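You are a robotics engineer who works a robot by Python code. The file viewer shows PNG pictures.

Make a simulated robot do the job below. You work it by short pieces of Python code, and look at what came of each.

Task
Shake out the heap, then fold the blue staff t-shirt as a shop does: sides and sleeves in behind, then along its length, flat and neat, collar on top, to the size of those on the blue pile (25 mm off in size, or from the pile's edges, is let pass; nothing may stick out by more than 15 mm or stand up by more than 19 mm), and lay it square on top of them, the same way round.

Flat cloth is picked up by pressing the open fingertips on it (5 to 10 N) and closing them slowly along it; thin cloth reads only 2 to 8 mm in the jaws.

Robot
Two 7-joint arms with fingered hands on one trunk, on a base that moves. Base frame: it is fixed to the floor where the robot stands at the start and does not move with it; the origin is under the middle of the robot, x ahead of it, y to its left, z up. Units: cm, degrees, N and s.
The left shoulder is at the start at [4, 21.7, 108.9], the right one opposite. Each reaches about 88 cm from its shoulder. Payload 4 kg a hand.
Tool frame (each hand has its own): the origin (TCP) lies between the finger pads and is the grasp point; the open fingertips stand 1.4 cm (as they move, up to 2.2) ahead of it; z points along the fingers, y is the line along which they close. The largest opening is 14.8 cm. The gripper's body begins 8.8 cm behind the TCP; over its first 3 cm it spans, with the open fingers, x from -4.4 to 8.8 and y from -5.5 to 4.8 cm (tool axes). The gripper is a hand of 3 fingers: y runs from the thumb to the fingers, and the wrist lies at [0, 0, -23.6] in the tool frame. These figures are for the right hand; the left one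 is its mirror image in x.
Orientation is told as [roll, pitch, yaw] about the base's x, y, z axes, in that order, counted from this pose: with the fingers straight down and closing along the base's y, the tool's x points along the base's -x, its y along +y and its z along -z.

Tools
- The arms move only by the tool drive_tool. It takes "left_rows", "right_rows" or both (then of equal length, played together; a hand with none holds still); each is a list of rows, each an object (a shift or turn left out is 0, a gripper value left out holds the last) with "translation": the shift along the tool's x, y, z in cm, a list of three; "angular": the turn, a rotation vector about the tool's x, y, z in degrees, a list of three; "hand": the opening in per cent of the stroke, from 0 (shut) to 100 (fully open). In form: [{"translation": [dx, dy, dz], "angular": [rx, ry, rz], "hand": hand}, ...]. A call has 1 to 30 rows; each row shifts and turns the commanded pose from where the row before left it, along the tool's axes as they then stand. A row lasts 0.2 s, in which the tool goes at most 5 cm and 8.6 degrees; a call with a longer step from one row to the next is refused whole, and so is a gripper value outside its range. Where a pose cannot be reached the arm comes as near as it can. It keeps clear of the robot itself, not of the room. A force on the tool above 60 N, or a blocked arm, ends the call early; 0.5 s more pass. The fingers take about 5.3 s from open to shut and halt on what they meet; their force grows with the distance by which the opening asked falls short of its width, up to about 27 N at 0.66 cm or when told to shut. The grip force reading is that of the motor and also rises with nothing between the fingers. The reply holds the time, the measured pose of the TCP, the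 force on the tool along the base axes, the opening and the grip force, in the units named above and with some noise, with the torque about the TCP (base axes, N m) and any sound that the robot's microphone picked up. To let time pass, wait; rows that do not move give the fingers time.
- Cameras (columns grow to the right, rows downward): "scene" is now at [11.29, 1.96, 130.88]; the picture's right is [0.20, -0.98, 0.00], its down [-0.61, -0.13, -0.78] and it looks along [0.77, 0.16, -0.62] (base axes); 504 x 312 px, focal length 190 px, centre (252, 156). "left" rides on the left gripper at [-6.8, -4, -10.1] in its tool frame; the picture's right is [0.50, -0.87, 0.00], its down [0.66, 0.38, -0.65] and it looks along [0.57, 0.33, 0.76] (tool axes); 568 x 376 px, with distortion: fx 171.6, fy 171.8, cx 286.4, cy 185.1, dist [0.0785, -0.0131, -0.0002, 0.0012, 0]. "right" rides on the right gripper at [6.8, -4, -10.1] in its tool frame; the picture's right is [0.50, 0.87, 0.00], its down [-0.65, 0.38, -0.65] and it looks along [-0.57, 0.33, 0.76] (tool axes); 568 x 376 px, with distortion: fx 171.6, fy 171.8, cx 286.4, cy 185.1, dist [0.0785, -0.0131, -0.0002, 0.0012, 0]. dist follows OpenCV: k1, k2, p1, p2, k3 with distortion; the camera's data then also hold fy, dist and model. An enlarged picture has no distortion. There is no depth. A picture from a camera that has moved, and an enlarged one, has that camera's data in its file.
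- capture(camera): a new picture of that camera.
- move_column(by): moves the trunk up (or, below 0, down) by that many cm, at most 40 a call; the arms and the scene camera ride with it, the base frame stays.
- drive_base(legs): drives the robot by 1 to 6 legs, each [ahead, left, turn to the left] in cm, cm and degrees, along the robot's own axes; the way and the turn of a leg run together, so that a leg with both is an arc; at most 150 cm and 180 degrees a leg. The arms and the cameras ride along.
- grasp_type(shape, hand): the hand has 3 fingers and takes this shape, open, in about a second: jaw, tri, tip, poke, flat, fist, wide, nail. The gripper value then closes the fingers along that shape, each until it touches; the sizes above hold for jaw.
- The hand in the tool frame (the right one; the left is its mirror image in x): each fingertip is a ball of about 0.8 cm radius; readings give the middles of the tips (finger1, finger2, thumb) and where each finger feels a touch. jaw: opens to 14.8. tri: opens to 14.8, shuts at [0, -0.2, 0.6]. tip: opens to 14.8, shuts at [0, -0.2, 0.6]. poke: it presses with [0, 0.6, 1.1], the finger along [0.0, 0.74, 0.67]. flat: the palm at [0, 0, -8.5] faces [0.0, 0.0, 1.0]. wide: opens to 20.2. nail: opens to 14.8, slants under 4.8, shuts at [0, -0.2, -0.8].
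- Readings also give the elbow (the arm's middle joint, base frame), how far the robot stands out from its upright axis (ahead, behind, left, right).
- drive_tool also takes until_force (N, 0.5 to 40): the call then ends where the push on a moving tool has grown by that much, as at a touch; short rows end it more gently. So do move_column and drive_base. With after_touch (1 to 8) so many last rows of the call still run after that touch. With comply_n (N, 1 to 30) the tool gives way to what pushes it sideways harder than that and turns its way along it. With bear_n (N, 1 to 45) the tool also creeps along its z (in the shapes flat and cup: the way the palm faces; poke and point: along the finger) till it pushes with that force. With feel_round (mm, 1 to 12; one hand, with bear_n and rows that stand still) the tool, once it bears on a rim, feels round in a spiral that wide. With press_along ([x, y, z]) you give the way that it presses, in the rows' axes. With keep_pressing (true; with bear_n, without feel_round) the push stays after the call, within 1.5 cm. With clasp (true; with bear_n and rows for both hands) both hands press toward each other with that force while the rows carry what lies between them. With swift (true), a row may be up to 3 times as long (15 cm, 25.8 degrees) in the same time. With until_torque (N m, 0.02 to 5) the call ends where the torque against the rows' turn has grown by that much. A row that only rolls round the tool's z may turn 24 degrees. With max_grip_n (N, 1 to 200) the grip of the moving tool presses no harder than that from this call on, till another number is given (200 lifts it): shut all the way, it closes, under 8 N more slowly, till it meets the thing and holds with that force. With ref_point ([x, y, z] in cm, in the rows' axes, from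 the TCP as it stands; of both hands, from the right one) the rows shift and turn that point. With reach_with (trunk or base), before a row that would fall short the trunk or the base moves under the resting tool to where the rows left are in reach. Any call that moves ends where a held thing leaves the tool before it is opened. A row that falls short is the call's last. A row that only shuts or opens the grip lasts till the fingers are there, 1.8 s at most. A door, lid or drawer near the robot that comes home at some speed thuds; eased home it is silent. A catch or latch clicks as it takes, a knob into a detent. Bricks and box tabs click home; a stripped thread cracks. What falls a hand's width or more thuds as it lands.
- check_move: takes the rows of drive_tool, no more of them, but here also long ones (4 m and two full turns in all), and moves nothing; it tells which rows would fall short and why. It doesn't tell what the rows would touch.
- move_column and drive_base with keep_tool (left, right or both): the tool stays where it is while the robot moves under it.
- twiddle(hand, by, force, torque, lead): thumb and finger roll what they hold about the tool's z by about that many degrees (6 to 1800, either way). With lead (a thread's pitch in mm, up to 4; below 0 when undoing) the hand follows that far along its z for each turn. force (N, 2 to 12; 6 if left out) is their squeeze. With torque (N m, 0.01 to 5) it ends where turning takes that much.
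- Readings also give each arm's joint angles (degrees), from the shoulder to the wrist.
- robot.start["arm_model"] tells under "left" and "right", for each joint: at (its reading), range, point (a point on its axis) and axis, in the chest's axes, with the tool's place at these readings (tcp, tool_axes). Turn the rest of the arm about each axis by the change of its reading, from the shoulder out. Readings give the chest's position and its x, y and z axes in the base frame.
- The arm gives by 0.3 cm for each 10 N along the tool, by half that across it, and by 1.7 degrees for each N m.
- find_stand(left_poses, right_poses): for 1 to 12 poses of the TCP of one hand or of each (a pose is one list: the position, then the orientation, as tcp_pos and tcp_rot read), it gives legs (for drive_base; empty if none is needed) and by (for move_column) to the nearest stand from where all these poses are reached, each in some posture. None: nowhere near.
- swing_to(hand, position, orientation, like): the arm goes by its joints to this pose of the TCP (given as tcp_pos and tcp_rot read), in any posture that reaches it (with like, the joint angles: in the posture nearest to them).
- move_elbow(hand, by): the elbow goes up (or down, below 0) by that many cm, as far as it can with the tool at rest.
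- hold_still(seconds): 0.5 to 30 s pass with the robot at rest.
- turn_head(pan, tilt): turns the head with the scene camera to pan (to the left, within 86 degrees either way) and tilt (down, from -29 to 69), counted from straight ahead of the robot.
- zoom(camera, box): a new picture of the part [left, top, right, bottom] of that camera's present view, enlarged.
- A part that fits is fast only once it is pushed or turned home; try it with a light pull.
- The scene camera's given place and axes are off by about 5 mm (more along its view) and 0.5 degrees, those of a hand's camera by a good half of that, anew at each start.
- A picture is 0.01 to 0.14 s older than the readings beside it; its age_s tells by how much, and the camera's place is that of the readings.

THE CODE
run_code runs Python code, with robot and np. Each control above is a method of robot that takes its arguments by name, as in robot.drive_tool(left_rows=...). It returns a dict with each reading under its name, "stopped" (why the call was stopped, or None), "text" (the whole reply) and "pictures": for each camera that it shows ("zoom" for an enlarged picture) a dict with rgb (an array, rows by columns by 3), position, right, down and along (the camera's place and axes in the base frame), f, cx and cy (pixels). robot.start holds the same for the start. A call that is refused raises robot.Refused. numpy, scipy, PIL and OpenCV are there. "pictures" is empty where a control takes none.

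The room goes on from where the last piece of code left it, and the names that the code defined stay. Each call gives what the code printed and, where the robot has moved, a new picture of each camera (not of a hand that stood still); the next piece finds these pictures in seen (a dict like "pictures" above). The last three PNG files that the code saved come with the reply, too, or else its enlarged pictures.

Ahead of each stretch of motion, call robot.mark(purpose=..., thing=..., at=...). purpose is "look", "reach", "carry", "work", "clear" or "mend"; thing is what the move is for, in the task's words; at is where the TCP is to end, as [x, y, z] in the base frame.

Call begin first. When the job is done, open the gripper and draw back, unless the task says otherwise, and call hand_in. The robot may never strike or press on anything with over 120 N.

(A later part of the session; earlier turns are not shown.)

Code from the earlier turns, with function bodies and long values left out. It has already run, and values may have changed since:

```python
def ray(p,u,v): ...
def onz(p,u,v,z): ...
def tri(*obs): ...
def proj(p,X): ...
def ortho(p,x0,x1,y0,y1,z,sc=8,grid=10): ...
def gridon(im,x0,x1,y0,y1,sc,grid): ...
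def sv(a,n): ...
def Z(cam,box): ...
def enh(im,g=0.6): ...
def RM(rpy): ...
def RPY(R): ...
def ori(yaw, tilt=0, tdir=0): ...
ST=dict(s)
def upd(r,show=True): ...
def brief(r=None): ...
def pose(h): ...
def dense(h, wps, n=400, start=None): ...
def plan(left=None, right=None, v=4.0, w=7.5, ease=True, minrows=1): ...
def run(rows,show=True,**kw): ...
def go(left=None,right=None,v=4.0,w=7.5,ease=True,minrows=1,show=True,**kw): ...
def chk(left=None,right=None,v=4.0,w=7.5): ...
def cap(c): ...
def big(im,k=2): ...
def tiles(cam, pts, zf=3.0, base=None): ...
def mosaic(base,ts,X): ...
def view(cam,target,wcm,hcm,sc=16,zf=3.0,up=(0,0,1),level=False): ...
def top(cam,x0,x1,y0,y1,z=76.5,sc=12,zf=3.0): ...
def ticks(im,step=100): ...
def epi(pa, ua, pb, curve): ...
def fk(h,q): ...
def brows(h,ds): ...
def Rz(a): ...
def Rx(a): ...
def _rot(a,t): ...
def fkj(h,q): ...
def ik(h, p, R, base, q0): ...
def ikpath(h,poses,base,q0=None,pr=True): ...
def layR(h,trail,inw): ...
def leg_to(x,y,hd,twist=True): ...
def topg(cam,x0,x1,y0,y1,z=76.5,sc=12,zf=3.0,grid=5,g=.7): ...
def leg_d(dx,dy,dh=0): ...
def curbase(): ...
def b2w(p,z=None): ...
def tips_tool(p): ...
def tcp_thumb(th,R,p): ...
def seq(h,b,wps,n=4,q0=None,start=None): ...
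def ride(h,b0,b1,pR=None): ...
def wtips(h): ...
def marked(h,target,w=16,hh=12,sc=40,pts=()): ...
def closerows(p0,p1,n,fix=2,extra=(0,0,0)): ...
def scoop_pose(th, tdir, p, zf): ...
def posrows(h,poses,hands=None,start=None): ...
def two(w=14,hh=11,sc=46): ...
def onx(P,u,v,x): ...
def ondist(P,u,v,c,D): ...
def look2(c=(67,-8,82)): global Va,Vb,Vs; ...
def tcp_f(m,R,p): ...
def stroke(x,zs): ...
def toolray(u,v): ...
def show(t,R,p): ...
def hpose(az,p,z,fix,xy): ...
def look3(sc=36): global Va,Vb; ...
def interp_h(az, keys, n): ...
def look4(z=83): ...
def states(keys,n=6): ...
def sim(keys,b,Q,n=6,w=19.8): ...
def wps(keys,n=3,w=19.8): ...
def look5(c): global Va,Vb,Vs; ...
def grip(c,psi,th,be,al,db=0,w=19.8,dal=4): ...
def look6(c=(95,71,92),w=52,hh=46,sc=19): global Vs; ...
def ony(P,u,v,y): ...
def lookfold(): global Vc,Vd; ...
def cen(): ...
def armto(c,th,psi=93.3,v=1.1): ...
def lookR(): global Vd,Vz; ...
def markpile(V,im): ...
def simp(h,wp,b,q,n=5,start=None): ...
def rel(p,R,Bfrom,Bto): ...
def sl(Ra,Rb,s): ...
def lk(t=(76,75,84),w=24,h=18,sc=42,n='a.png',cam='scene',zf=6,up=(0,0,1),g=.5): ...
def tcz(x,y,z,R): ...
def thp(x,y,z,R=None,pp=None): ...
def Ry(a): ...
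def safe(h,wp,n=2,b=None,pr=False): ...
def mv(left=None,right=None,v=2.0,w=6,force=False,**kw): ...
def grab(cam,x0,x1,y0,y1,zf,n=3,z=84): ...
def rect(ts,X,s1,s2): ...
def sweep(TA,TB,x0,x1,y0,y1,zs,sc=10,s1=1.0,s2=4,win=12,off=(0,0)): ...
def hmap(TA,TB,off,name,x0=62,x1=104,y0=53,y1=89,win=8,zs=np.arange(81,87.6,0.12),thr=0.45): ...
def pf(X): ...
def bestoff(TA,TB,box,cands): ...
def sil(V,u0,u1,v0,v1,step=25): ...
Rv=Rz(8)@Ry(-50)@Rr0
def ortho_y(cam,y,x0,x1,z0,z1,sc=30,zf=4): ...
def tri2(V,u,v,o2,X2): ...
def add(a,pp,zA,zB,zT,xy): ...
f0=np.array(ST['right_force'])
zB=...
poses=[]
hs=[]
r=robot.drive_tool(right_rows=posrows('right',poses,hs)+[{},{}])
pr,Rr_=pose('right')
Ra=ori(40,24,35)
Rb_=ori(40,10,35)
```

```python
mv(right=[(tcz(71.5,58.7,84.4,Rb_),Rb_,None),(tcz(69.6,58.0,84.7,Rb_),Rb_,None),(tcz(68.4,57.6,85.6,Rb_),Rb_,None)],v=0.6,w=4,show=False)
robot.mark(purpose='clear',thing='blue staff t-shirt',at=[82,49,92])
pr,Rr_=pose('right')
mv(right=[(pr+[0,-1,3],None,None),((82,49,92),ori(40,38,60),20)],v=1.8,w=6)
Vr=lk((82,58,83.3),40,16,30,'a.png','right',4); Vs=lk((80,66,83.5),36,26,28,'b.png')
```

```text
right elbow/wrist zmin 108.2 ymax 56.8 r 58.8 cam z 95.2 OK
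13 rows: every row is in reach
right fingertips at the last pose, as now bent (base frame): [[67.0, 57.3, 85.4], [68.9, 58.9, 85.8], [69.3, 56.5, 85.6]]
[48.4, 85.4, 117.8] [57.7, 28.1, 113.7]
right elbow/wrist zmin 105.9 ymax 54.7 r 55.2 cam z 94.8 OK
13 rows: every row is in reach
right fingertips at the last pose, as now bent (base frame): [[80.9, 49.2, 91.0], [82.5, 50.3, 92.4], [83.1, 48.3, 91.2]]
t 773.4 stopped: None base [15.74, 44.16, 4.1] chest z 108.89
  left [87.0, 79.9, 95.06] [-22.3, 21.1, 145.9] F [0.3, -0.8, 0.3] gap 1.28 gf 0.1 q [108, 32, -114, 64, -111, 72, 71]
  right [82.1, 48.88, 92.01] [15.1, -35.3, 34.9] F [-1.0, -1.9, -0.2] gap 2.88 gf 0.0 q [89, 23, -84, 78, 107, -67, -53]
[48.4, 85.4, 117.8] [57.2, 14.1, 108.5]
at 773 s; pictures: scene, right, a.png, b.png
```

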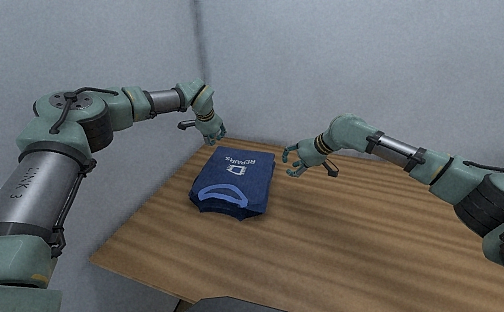

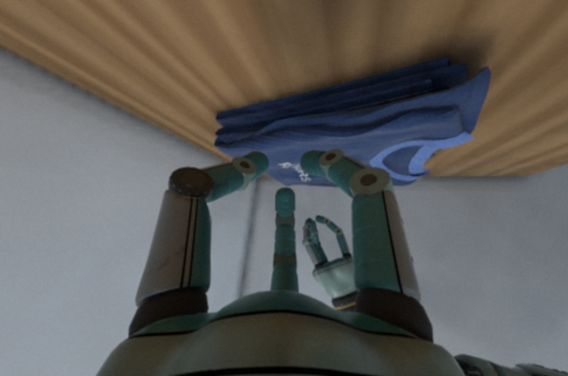

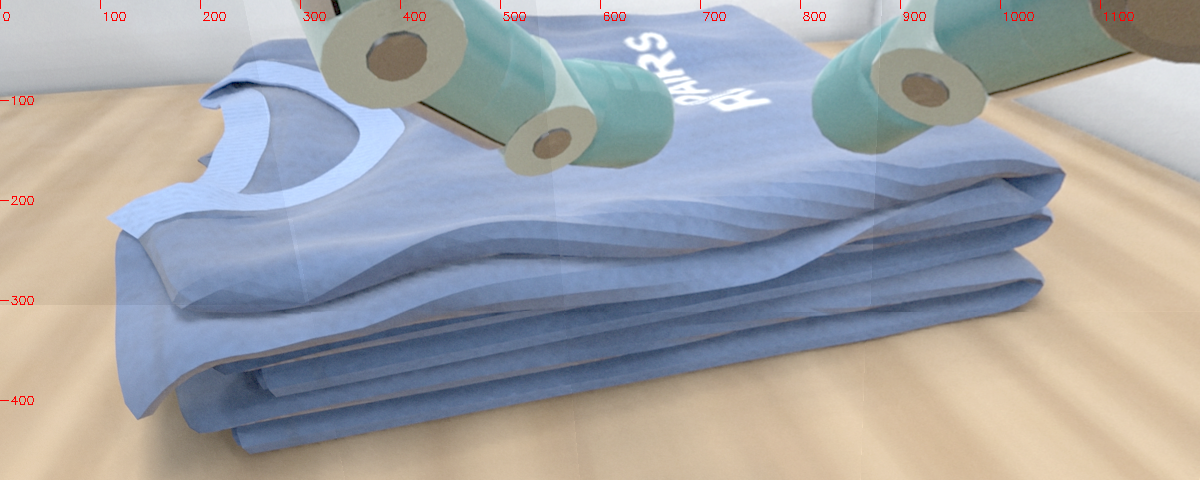

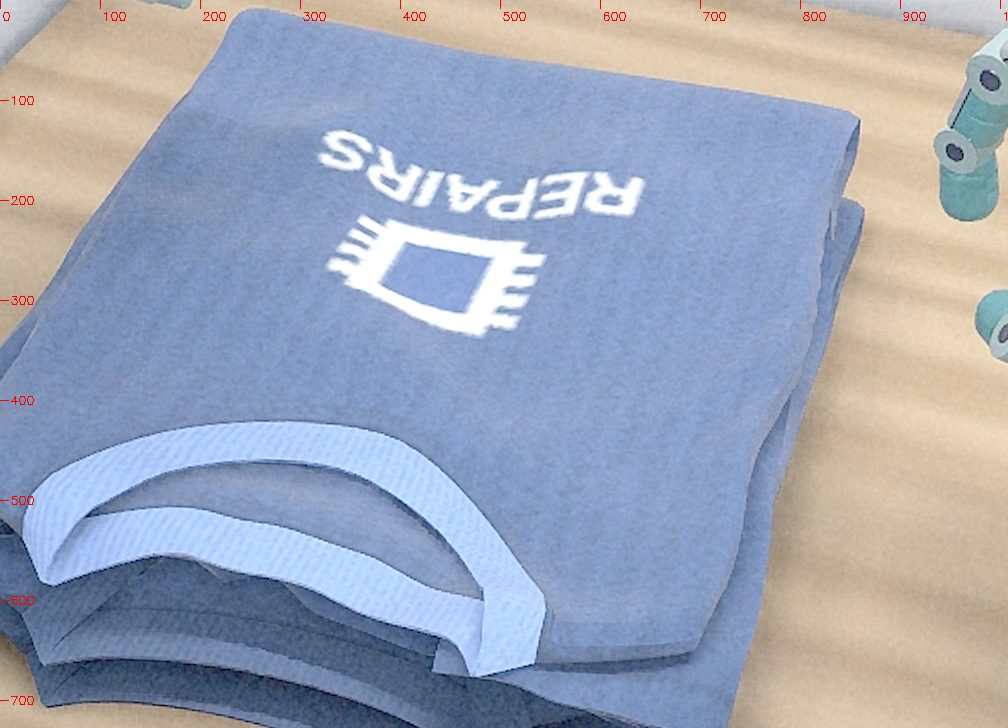

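```python
Vs=lk((70,62,83),24,16,42,'a.png'); Vr2=lk((70,58,82.5),18,13,55,'b.png','right',6); Vr3=lk((97,60,82.5),16,11,60,'c.png','right',6)
```

```text
at 773 s; pictures: a.png, b.png, c.png
```

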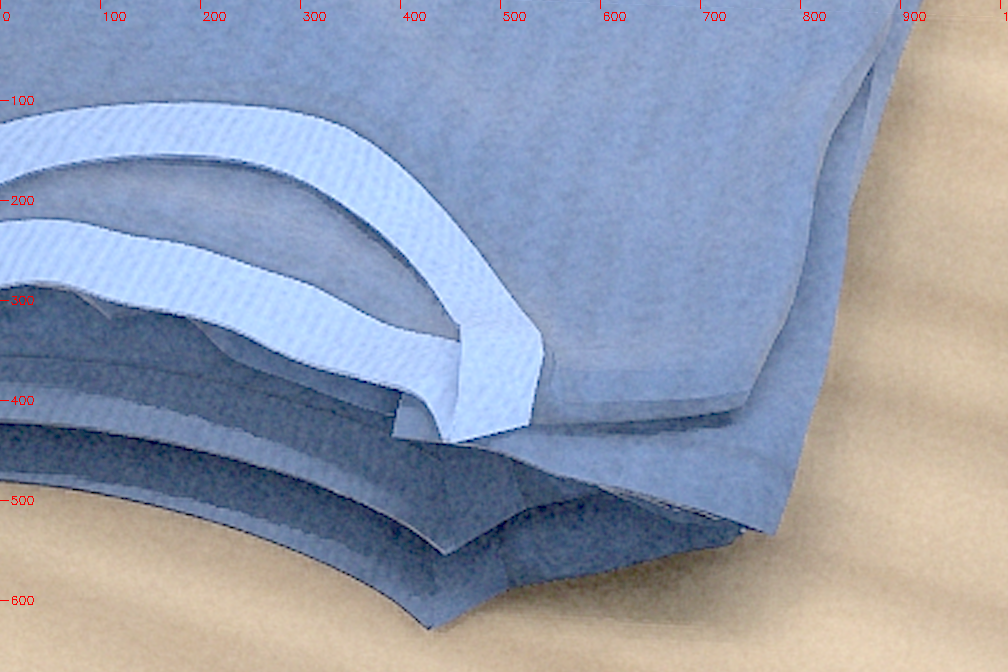

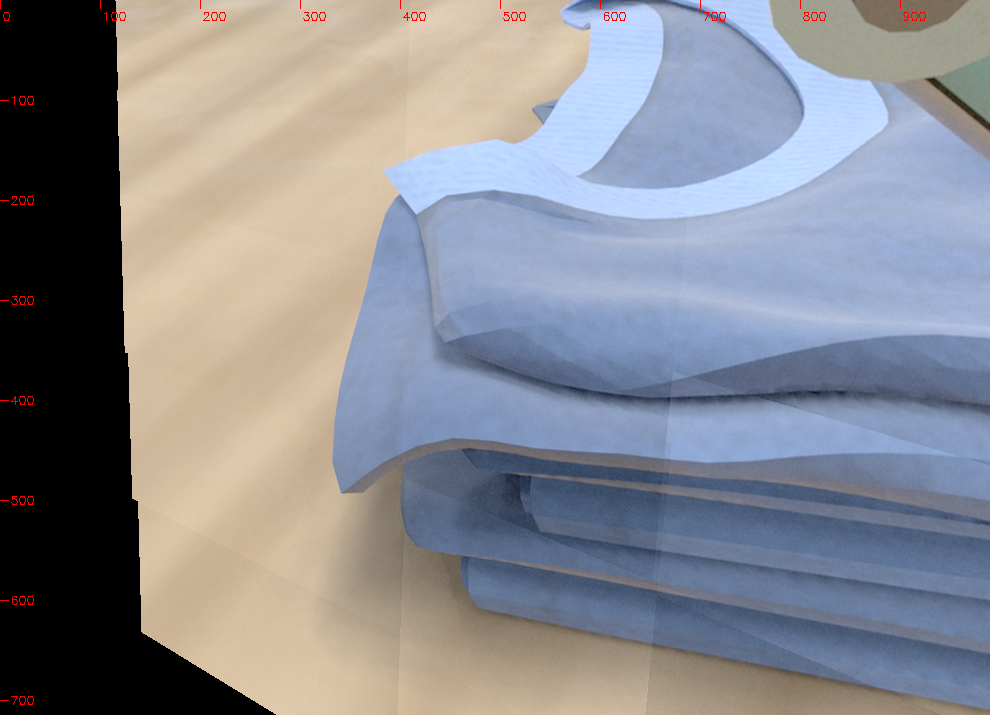

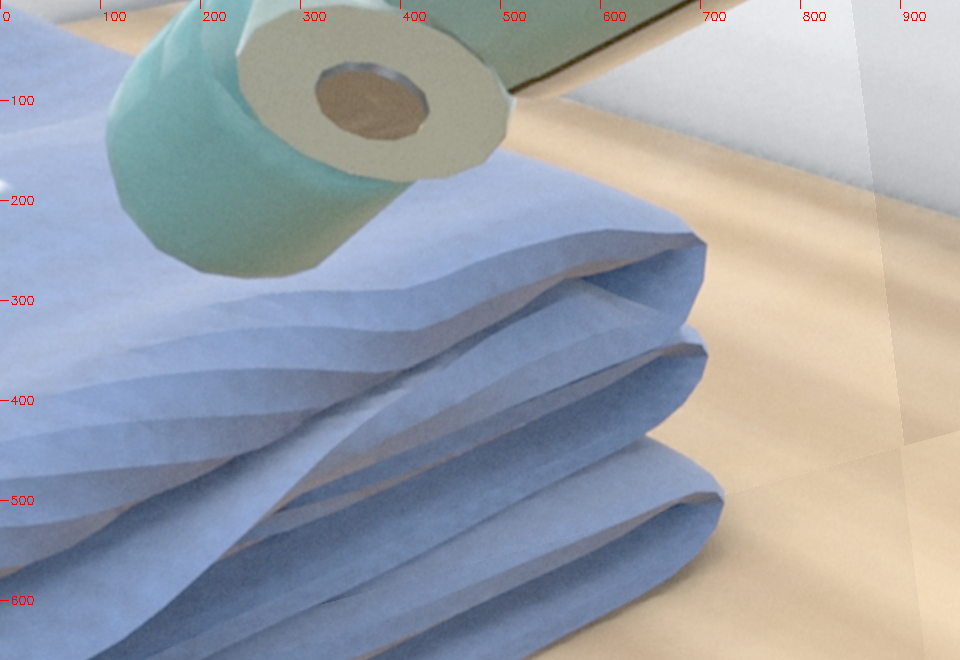

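```python
for k,o in {'tipR':((Vs,445,442),(Vr2,384,170)),'neckR':((Vs,528,425),(Vr2,416,214)),'shR':((Vs,741,407),(Vr2,442,338)),'hemR':((Vs,777,535),(Vr2,342,491))}.items():
    X,e=tri(*o); print(k,np.round(X,1),e,'pile frame',pf(X))
print('pile shoulder',np.round(ony(Vr2,480,467,55.8),1), 'pile tip',np.round(onz(Vs,447,553,79.6),1))
sv(topg('scene',60,106,50,92,z=83.4,sc=22,zf=6,grid=2,g=.55),'a.png')
```

```text
tipR [66.  62.1 83.8] [0.22, 0.22] pile frame [-17.6  -7.1  83.8]
neckR [67.3 60.6 83.7] [0.26, 0.26] pile frame [-16.4  -8.7  83.7]
shR [69.5 56.1 83.6] [0.28, 0.28] pile frame [-14.5 -13.3  83.6]
hemR [68.1 54.7 81.1] [0.29, 0.29] pile frame [-15.9 -14.6  81.1]
pile shoulder [70.5 55.8 81.6] pile tip [65.9 62.  79.6]
at 773 s; pictures: a.png
```

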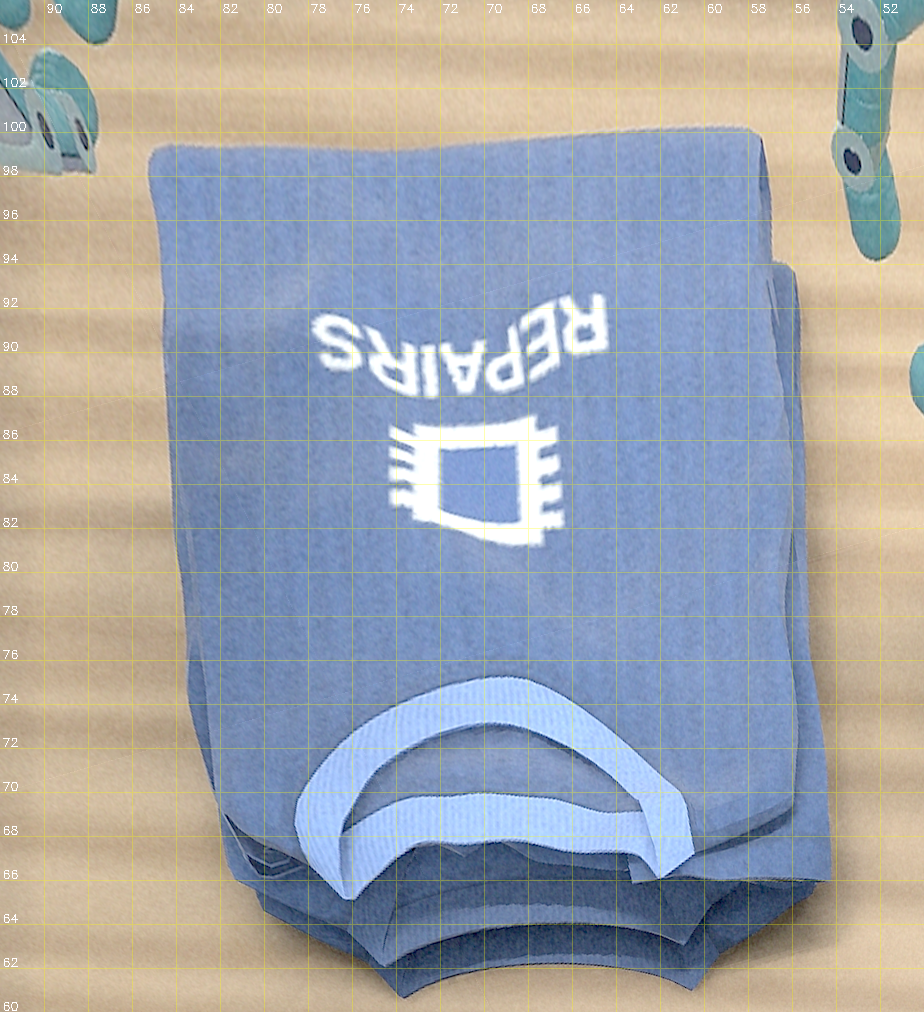

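```python
Rk=ori(34,39,4); p=55
def f1(x,y,z,R=None): 
    R=Rk if R is None else R
    return np.array([x,y,z])-R@tips_tool(p)[0]
print(np.round(f1(69.6,55.2,82.4)+tips_tool(p)@Rk.T,1))
robot.mark(purpose='work',thing='blue staff t-shirt (tuck hem corner)',at=f1(69.6,55.2,82.4).round(1).tolist())
mv(right=[(f1(70.5,51,85),Rk,p),(f1(69.4,52.6,82.3),Rk,p)],v=1.5,w=5,show=False)
print(np.round(wtips('right'),1))
mv(right=[(f1(69.7,55.3,82.4),Rk,None)],v=0.5,w=4)
Vr2=lk((70,57,83),16,11,60,'a.png','right',3); Vs=lk((70,62,83),24,16,42,'b.png')
```

```text
[[69.6 55.2 82.4]
 [75.  59.8 87. ]
 [75.6 51.4 87. ]]
right elbow/wrist zmin 104.2 ymax 51.8 r 49.6 cam z 91.7 OK
11 rows: every row is in reach
right fingertips at the last pose, as now bent (base frame): [[71.4, 52.7, 83.9], [73.8, 54.9, 86.0], [74.2, 51.0, 86.1]]
[48.4, 85.4, 117.8] [58.1, 24.9, 112.6]
[[69.3 52.5 82.3]
 [74.7 57.1 86.8]
 [75.3 48.8 86.9]]
right elbow/wrist zmin 104.2 ymax 54.5 r 49.0 cam z 91.7 OK
7 rows: every row is in reach
right fingertips at the last pose, as now bent (base frame): [[69.7, 55.4, 82.4], [75.1, 59.9, 87.0], [75.7, 51.5, 87.0]]
t 778.0 stopped: None base [15.74, 44.16, 4.1] chest z 108.89
  left [86.99, 79.92, 95.06] [-22.3, 21.1, 145.9] F [0.2, -0.6, 0.6] gap 1.28 gf 0.2 q [108, 32, -114, 64, -111, 72, 71]
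  right [73.1, 55.52, 85.98] [-21.8, -33.0, 40.3] F [-1.8, -2.8, -2.0] gap 8.06 gf 0.1 q [97, 2, -106, 96, 83, -94, 11]
[48.4, 85.4, 117.8] [57.9, 27.5, 112.4]
at 779 s; pictures: scene, right, a.png, b.png
```

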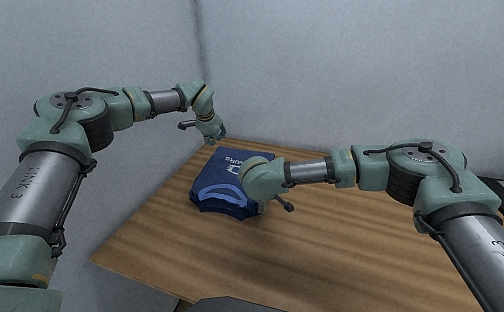

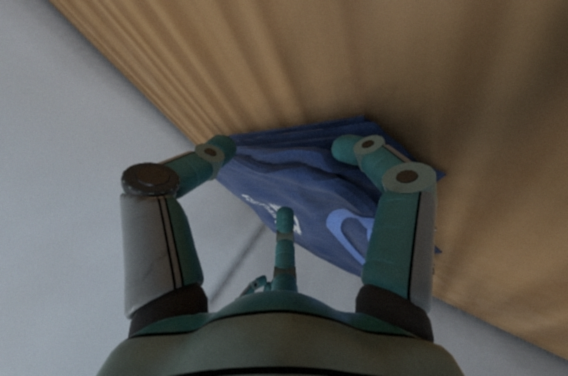

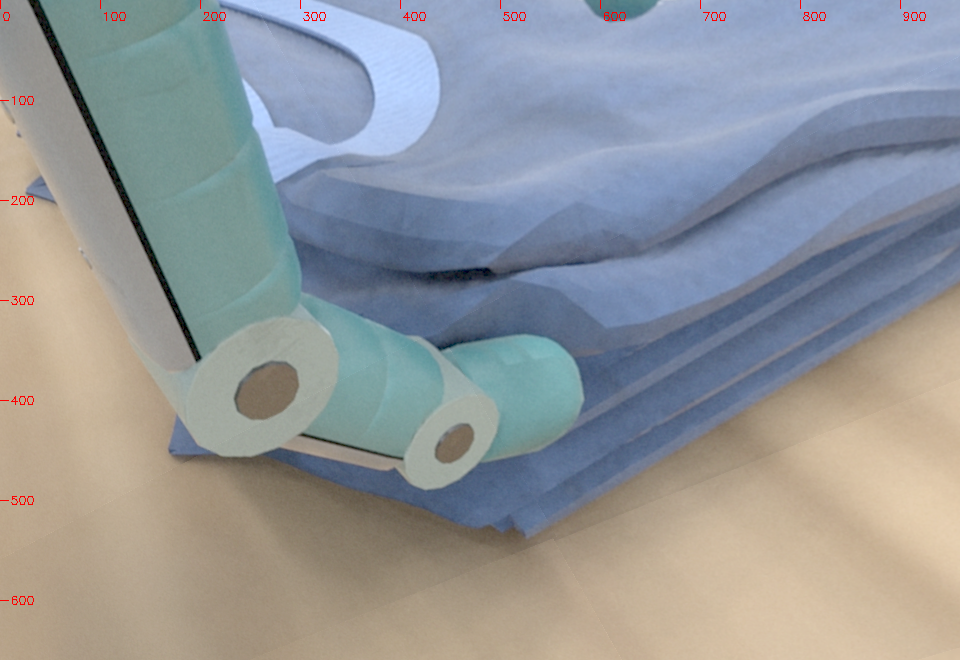

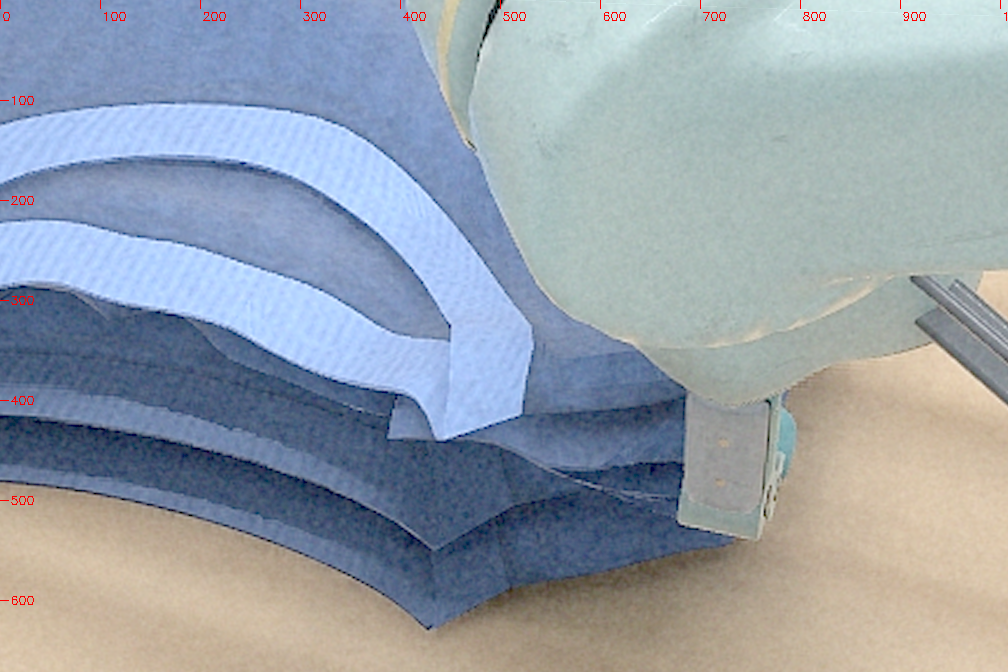

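```python
robot.mark(purpose='clear',thing='blue staff t-shirt',at=[80,47,90])
mv(right=[(f1(69.5,52.5,82.5),Rk,None)],v=0.8,w=4,show=False)
Rv2=Rz(10)@Rv; pc=np.array([77,36,87.2]); tv=pc-Rv2@[6.8,-4,-10.1]
pr,Rr_=pose('right')
mv(right=[(pr+[2,-4,3],sl(Rr_,Rv2,.3),10),(tv,Rv2,10)],v=2,w=6)
print(cap('right')['position'])
sv(ortho_y('right',56.9,63,104,76,88,sc=30,zf=4),'a.png'); sv(ortho_y('right',81.5,62,104,80,89,sc=30,zf=6),'c.png'); Vs=lk((70,62,83),24,16,42,'b.png')
```

```text
right elbow/wrist zmin 104.3 ymax 53.1 r 48.0 cam z 91.9 OK
5 rows: every row is in reach
right fingertips at the last pose, as now bent (base frame): [[69.6, 52.6, 82.5], [74.9, 57.1, 87.1], [75.5, 48.7, 87.1]]
[48.4, 85.4, 117.8] [58.11, 25.0, 112.8]
right elbow/wrist zmin 99.2 ymax 46.6 r 50.5 cam z 85.1 OK
11 rows: every row is in reach
right fingertips at the last pose, as now bent (base frame): [[78.2, 48.6, 87.4], [81.9, 49.8, 94.9], [85.7, 45.1, 89.1]]
t 783.9 stopped: None base [15.74, 44.16, 4.1] chest z 109.06
  left [86.99, 79.86, 95.04] [-22.3, 21.1, 145.9] F [-0.2, -0.5, 0.6] gap 1.28 gf 0.0 q [108, 32, -114, 64, -111, 71, 71]
  right [81.68, 47.23, 90.71] [38.5, -62.7, 17.8] F [-1.2, -2.9, -0.6] gap 1.48 gf 0.0 q [91, 35, -110, 92, 59, -2, -39]
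[48.4, 85.4, 117.8] [54.6, 6.8, 108.71]
[76.91 35.79 87.13]
at 784 s; pictures: scene, right, a.png, c.png, b.png
```

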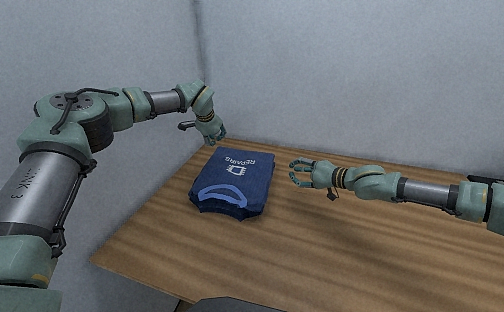

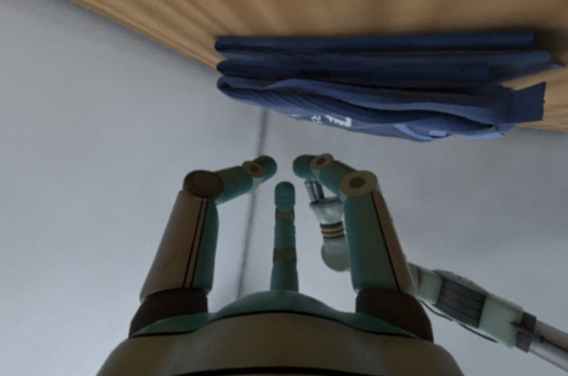

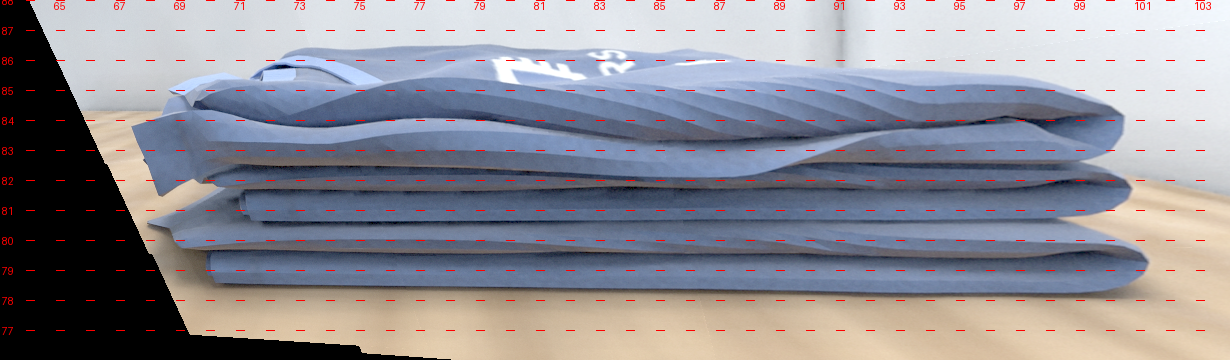

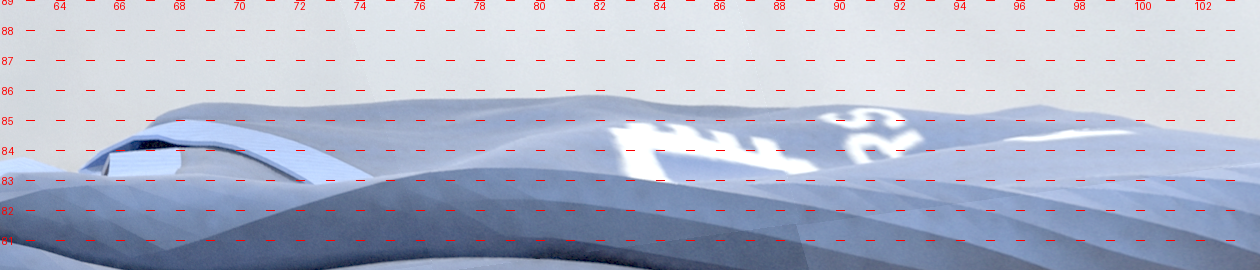

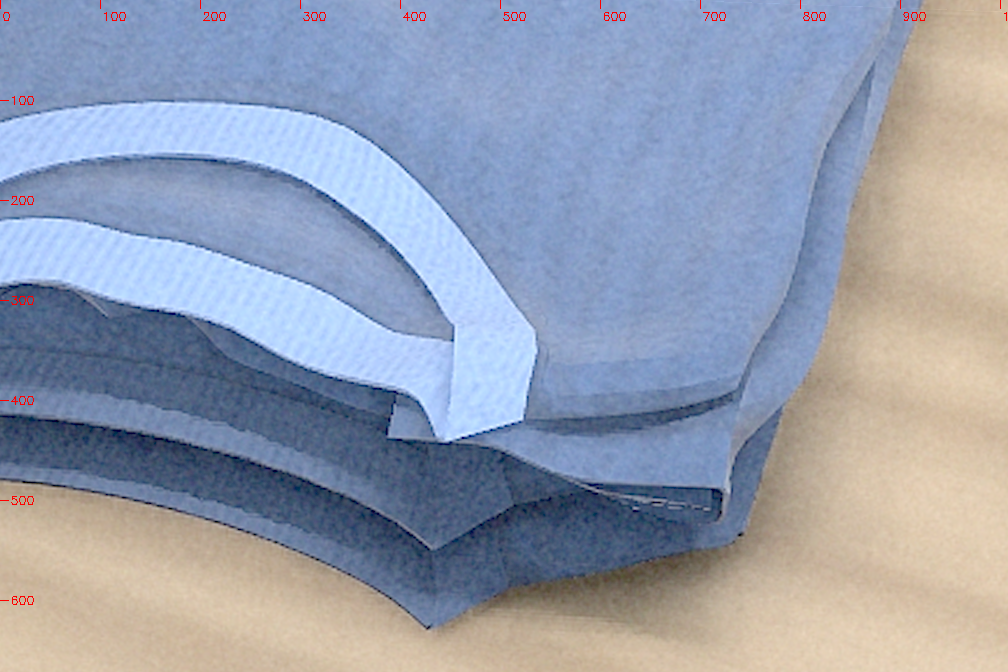

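```python
c_=cap('left'); print(c_['position'])
Vl=lk((86,84,83.5),16,28,36,'a.png','left',4,(1,0,0))
sv(topg('left',72,102,76,90,z=83,sc=34,zf=4,grid=1,g=.5),'b.png')
Vs=lk((78,82,83.5),22,24,40,'c.png')
```

```text
[ 78.42  85.51 102.73]
at 784 s; pictures: a.png, b.png, c.png
```

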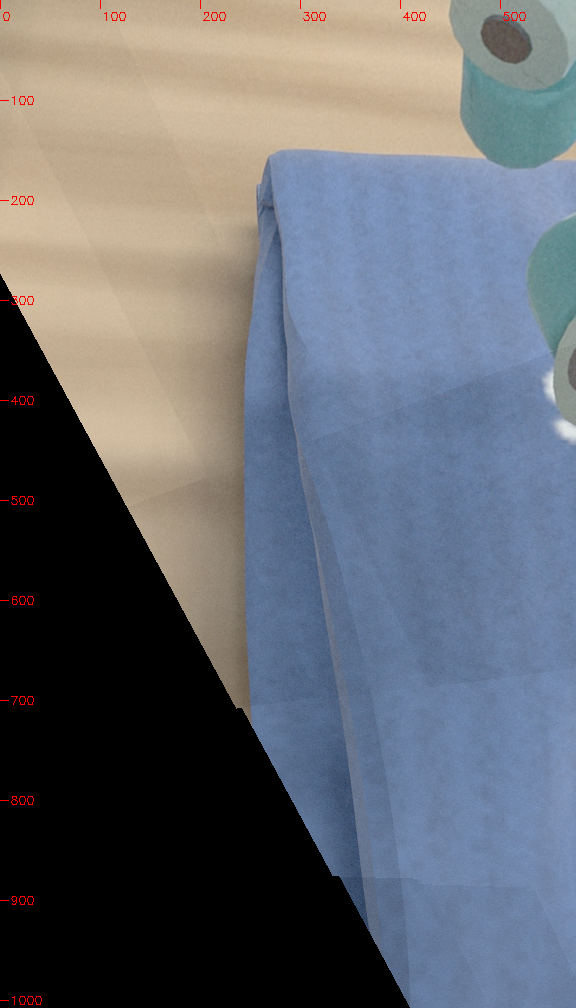

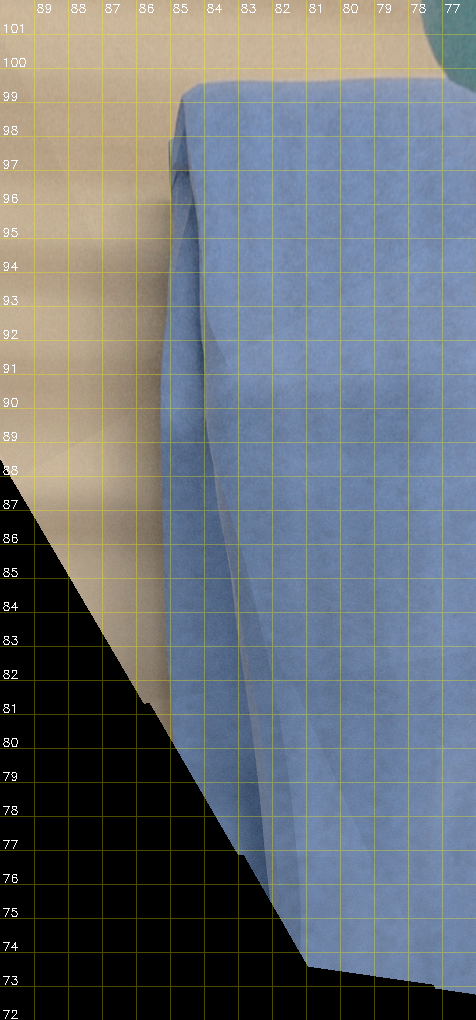

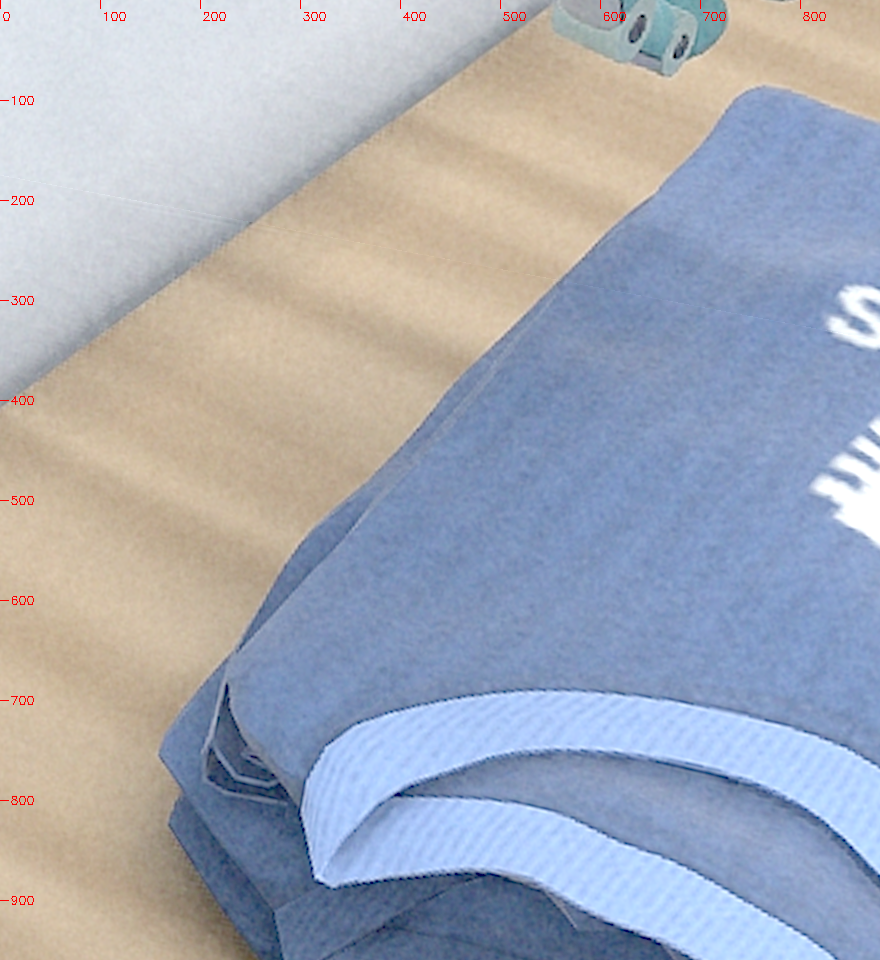

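```python
robot.mark(purpose='reach',thing='blue staff t-shirt (left edge)',at=[88,87.5,86.5])
r=robot.drive_base(legs=[leg_d(0,-6,0)]); upd(r)
Rk=ori(154,39,4); p=62
def fl(x,y,z): return np.array([x,y,z])-Rk@tips_tool(p)[1]
print(np.round(fl(84.5,84.9,82.6)+tips_tool(p)@Rk.T,1), np.round(fl(84.5,87.2,82.6)+Rk@[-9.5,-5.5,-12],1))
wl=[(fl(84.3,85.5,90),Rk,p),(fl(84.5,87.0,86),Rk,p),(fl(84.5,87.0,82.7),Rk,p)]
mv(left=wl,v=1.6,w=5)
print(np.round(wtips('left'),1))
Vl=lk((84,84,83),22,14,45,'a.png','left',3)
```

```text
t 785.7 stopped: None base [16.06, 38.24, 4.2] chest z 109.06
  left [86.95, 74.11, 95.03] [-22.3, 20.8, 145.6] F [0.0, -1.1, 0.7] gap 1.28 gf 0.1 q [108, 32, -114, 64, -111, 72, 70]
  right [81.69, 41.47, 90.71] [38.2, -62.7, 18.1] F [-0.4, -3.2, -0.9] gap 1.48 gf 0.0 q [91, 35, -110, 92, 58, -2, -39]
[[91.1 80.7 87.7]
 [84.5 84.9 82.6]
 [90.4 90.  87.7]] [75.9 96.1 92.3]
left elbow/wrist zmin 104.9 ymax 86.2 r 61.1 cam z 92.4 OK
14 rows: every row is in reach
left fingertips at the last pose, as now bent (base frame): [[87.6, 87.2, 85.3], [89.3, 86.1, 86.6], [89.1, 88.5, 86.6]]
t 788.9 stopped: None base [16.06, 38.25, 4.2] chest z 109.06
  left [88.32, 87.25, 86.53] [-22.0, 32.9, 147.2] F [0.3, -1.0, 0.7] gap 9.14 gf 0.0 q [91, 43, -103, 52, -102, 50, 59]
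  right [81.68, 41.45, 90.71] [38.3, -62.7, 18.1] F [0.1, -3.0, -0.7] gap 1.48 gf 0.1 q [91, 35, -110, 92, 58, -2, -39]
[45.3, 85.2, 109.2] [54.6, 1.0, 108.8]
[[84.5 87.  82.6]
 [91.1 82.9 87.7]
 [90.4 92.1 87.7]]
at 789 s; pictures: scene, right, left, a.png
```

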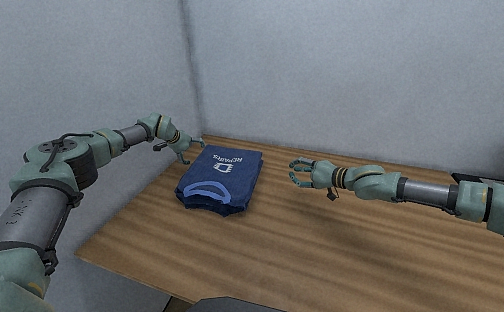

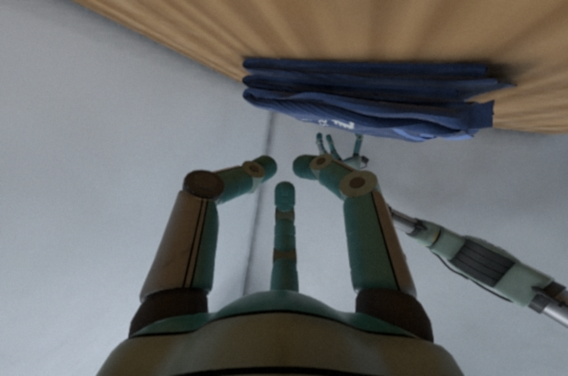

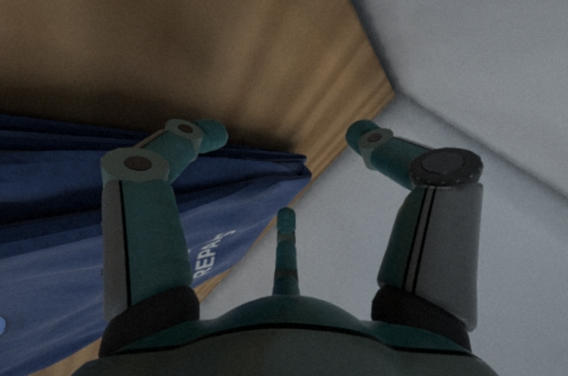

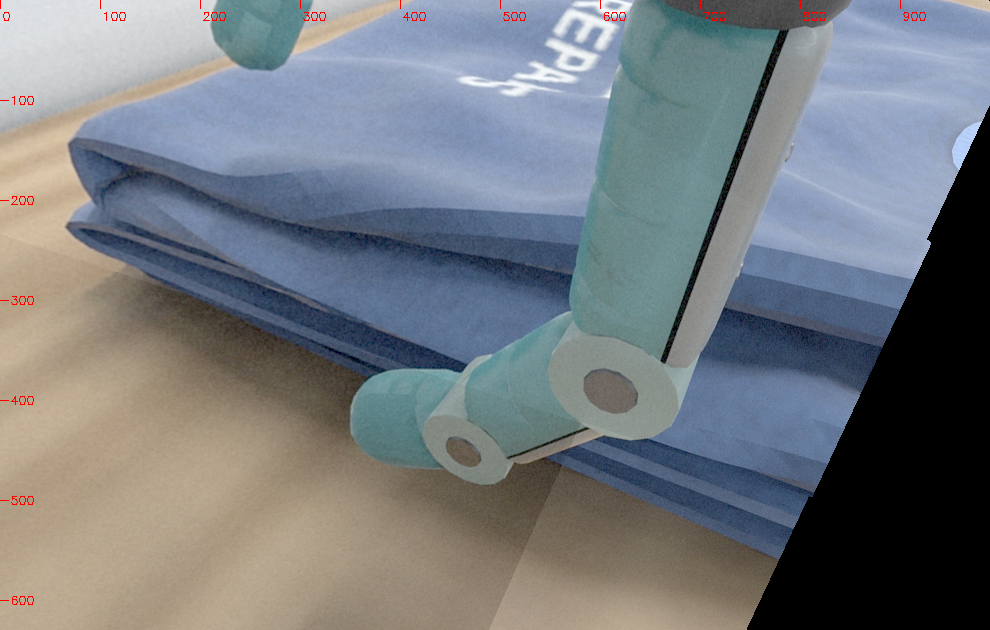

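```python
print(Vl['position'])
print('hem edge',[np.round(ony(Vl,u,v,y),1).tolist() for u,v,y in ((240,275,85.2),(330,315,85.3),(450,360,85.2),(660,440,85.0),(800,490,84.6))])
print('pile',[np.round(onz(Vl,u,v,82.0),1).tolist() for u,v in ((70,226),(150,252),(260,297),(660,455),(790,505))])
print('top edge',[np.round(ony(Vl,u,v,y),1).tolist() for u,v,y in ((72,143,84.7),(400,225,83.8),(560,255,83.2),(800,300,82.6))])
Vz=lk((80,84,82.5),12,8,80,'a.png','left',4); Vz2=lk((90,84.7,82.5),14,9,70,'b.png','left',5)
```

```text
[78.51 93.48 91.94]
hem edge [[90.9, 85.2, 82.4], [87.8, 85.3, 82.4], [84.4, 85.2, 82.4], [79.8, 85.0, 82.3], [77.2, 84.6, 82.1]]
pile [[97.7, 85.7, 82.0], [94.4, 85.4, 82.0], [90.2, 85.3, 82.0], [79.7, 85.1, 82.0], [77.3, 85.0, 82.0]]
top edge [[97.5, 84.7, 84.3], [86.6, 83.8, 84.4], [82.9, 83.2, 84.5], [78.3, 82.6, 84.7]]
at 789 s; pictures: a.png, b.png
```

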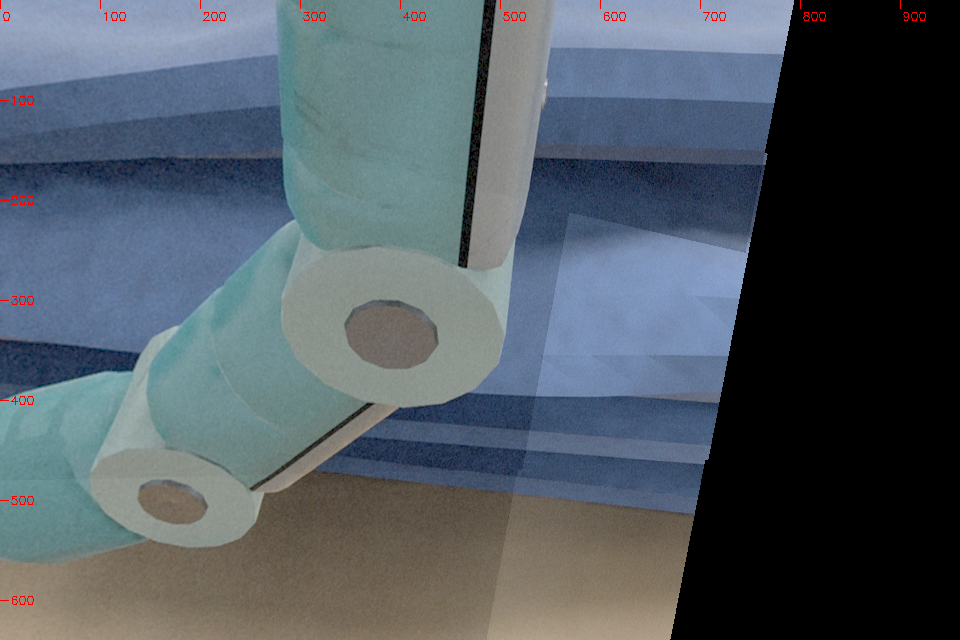

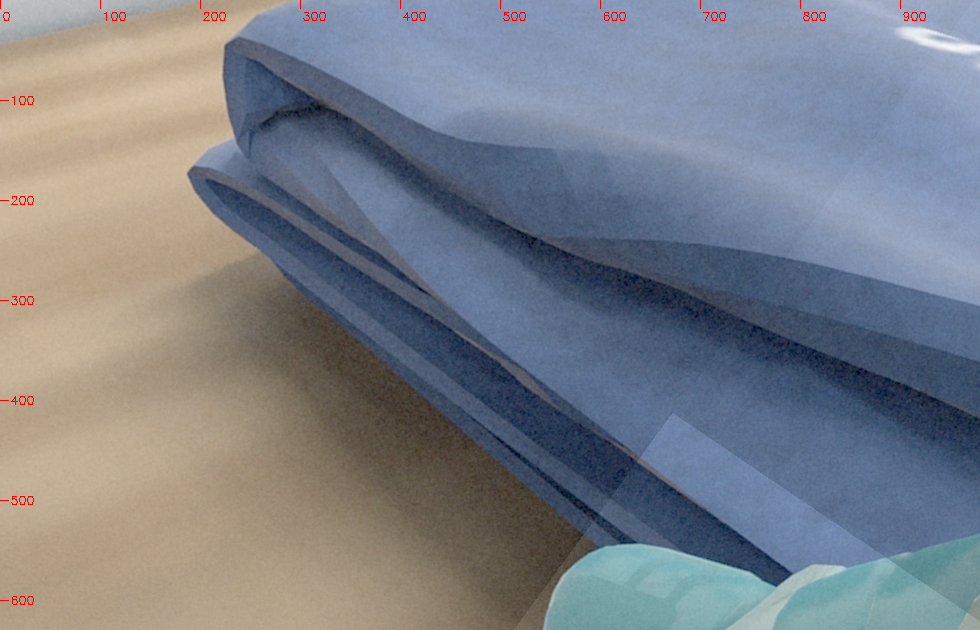

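```python
robot.mark(purpose='work',thing='blue staff t-shirt (square left edge)',at=fl(83.5,84.6,83.2).round(1).tolist())
mv(left=[(fl(83.6,86.1,82.5),Rk,None),(fl(83.6,85.25,82.65),Rk,None),(fl(83.6,84.6,83.15),Rk,None)],v=0.4,w=4)
print(np.round(wtips('left'),1))
Vl=lk((84,84,83),22,14,45,'a.png','left',3)
mv(left=[(fl(83.6,86.2,83.3),Rk,None),(fl(84.5,86.3,87.5),Rk,None),(fl(83.0,81.5,92),Rk,None)],v=1.0,w=4)
sv(topg('left',72,102,76,90,z=83,sc=34,zf=4,grid=1,g=.5),'b.png'); print(cap('left')['position'])
sv(ortho_y('right',81.5,62,104,80,89,sc=30,zf=6),'c.png')
```

```text
left elbow/wrist zmin 104.7 ymax 85.8 r 60.5 cam z 92.2 OK
9 rows: every row is in reach
left fingertips at the last pose, as now bent (base frame): [[83.6, 84.6, 83.2], [90.1, 80.4, 88.3], [89.5, 89.7, 88.3]]
t 791.1 stopped: None base [16.06, 38.25, 4.2] chest z 109.06
  left [87.38, 84.87, 87.04] [-22.0, 32.9, 147.7] F [0.3, -0.1, -0.1] gap 9.14 gf 0.1 q [94, 44, -105, 61, -109, 50, 69]
  right [81.68, 41.44, 90.71] [38.3, -62.7, 18.0] F [-0.2, -2.8, -1.0] gap 1.48 gf 0.1 q [91, 35, -110, 92, 58, -2, -39]
[44.6, 86.0, 110.1] [54.6, 1.0, 108.8]
[[83.6 84.6 83.2]
 [90.2 80.5 88.2]
 [89.5 89.7 88.3]]
left elbow/wrist zmin 105.4 ymax 85.5 r 60.6 cam z 93.0 OK
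15 rows: every row is in reach
left fingertips at the last pose, as now bent (base frame): [[82.9, 81.5, 92.0], [89.5, 77.3, 97.1], [88.9, 86.6, 97.1]]
t 794.8 stopped: None base [16.06, 38.25, 4.2] chest z 109.16
  left [86.77, 81.8, 95.88] [-22.2, 33.2, 147.1] F [0.3, -0.6, 0.2] gap 9.14 gf 0.1 q [105, 44, -108, 68, -110, 59, 71]
  right [81.68, 41.42, 90.7] [38.3, -62.7, 18.0] F [0.0, -2.9, -0.7] gap 1.48 gf 0.0 q [91, 35, -110, 91, 58, -2, -39]
[43.9, 85.9, 115.4] [54.6, 1.0, 108.8]
[ 76.93  88.04 101.24]
at 795 s; pictures: scene, left, a.png, b.png, c.png
```

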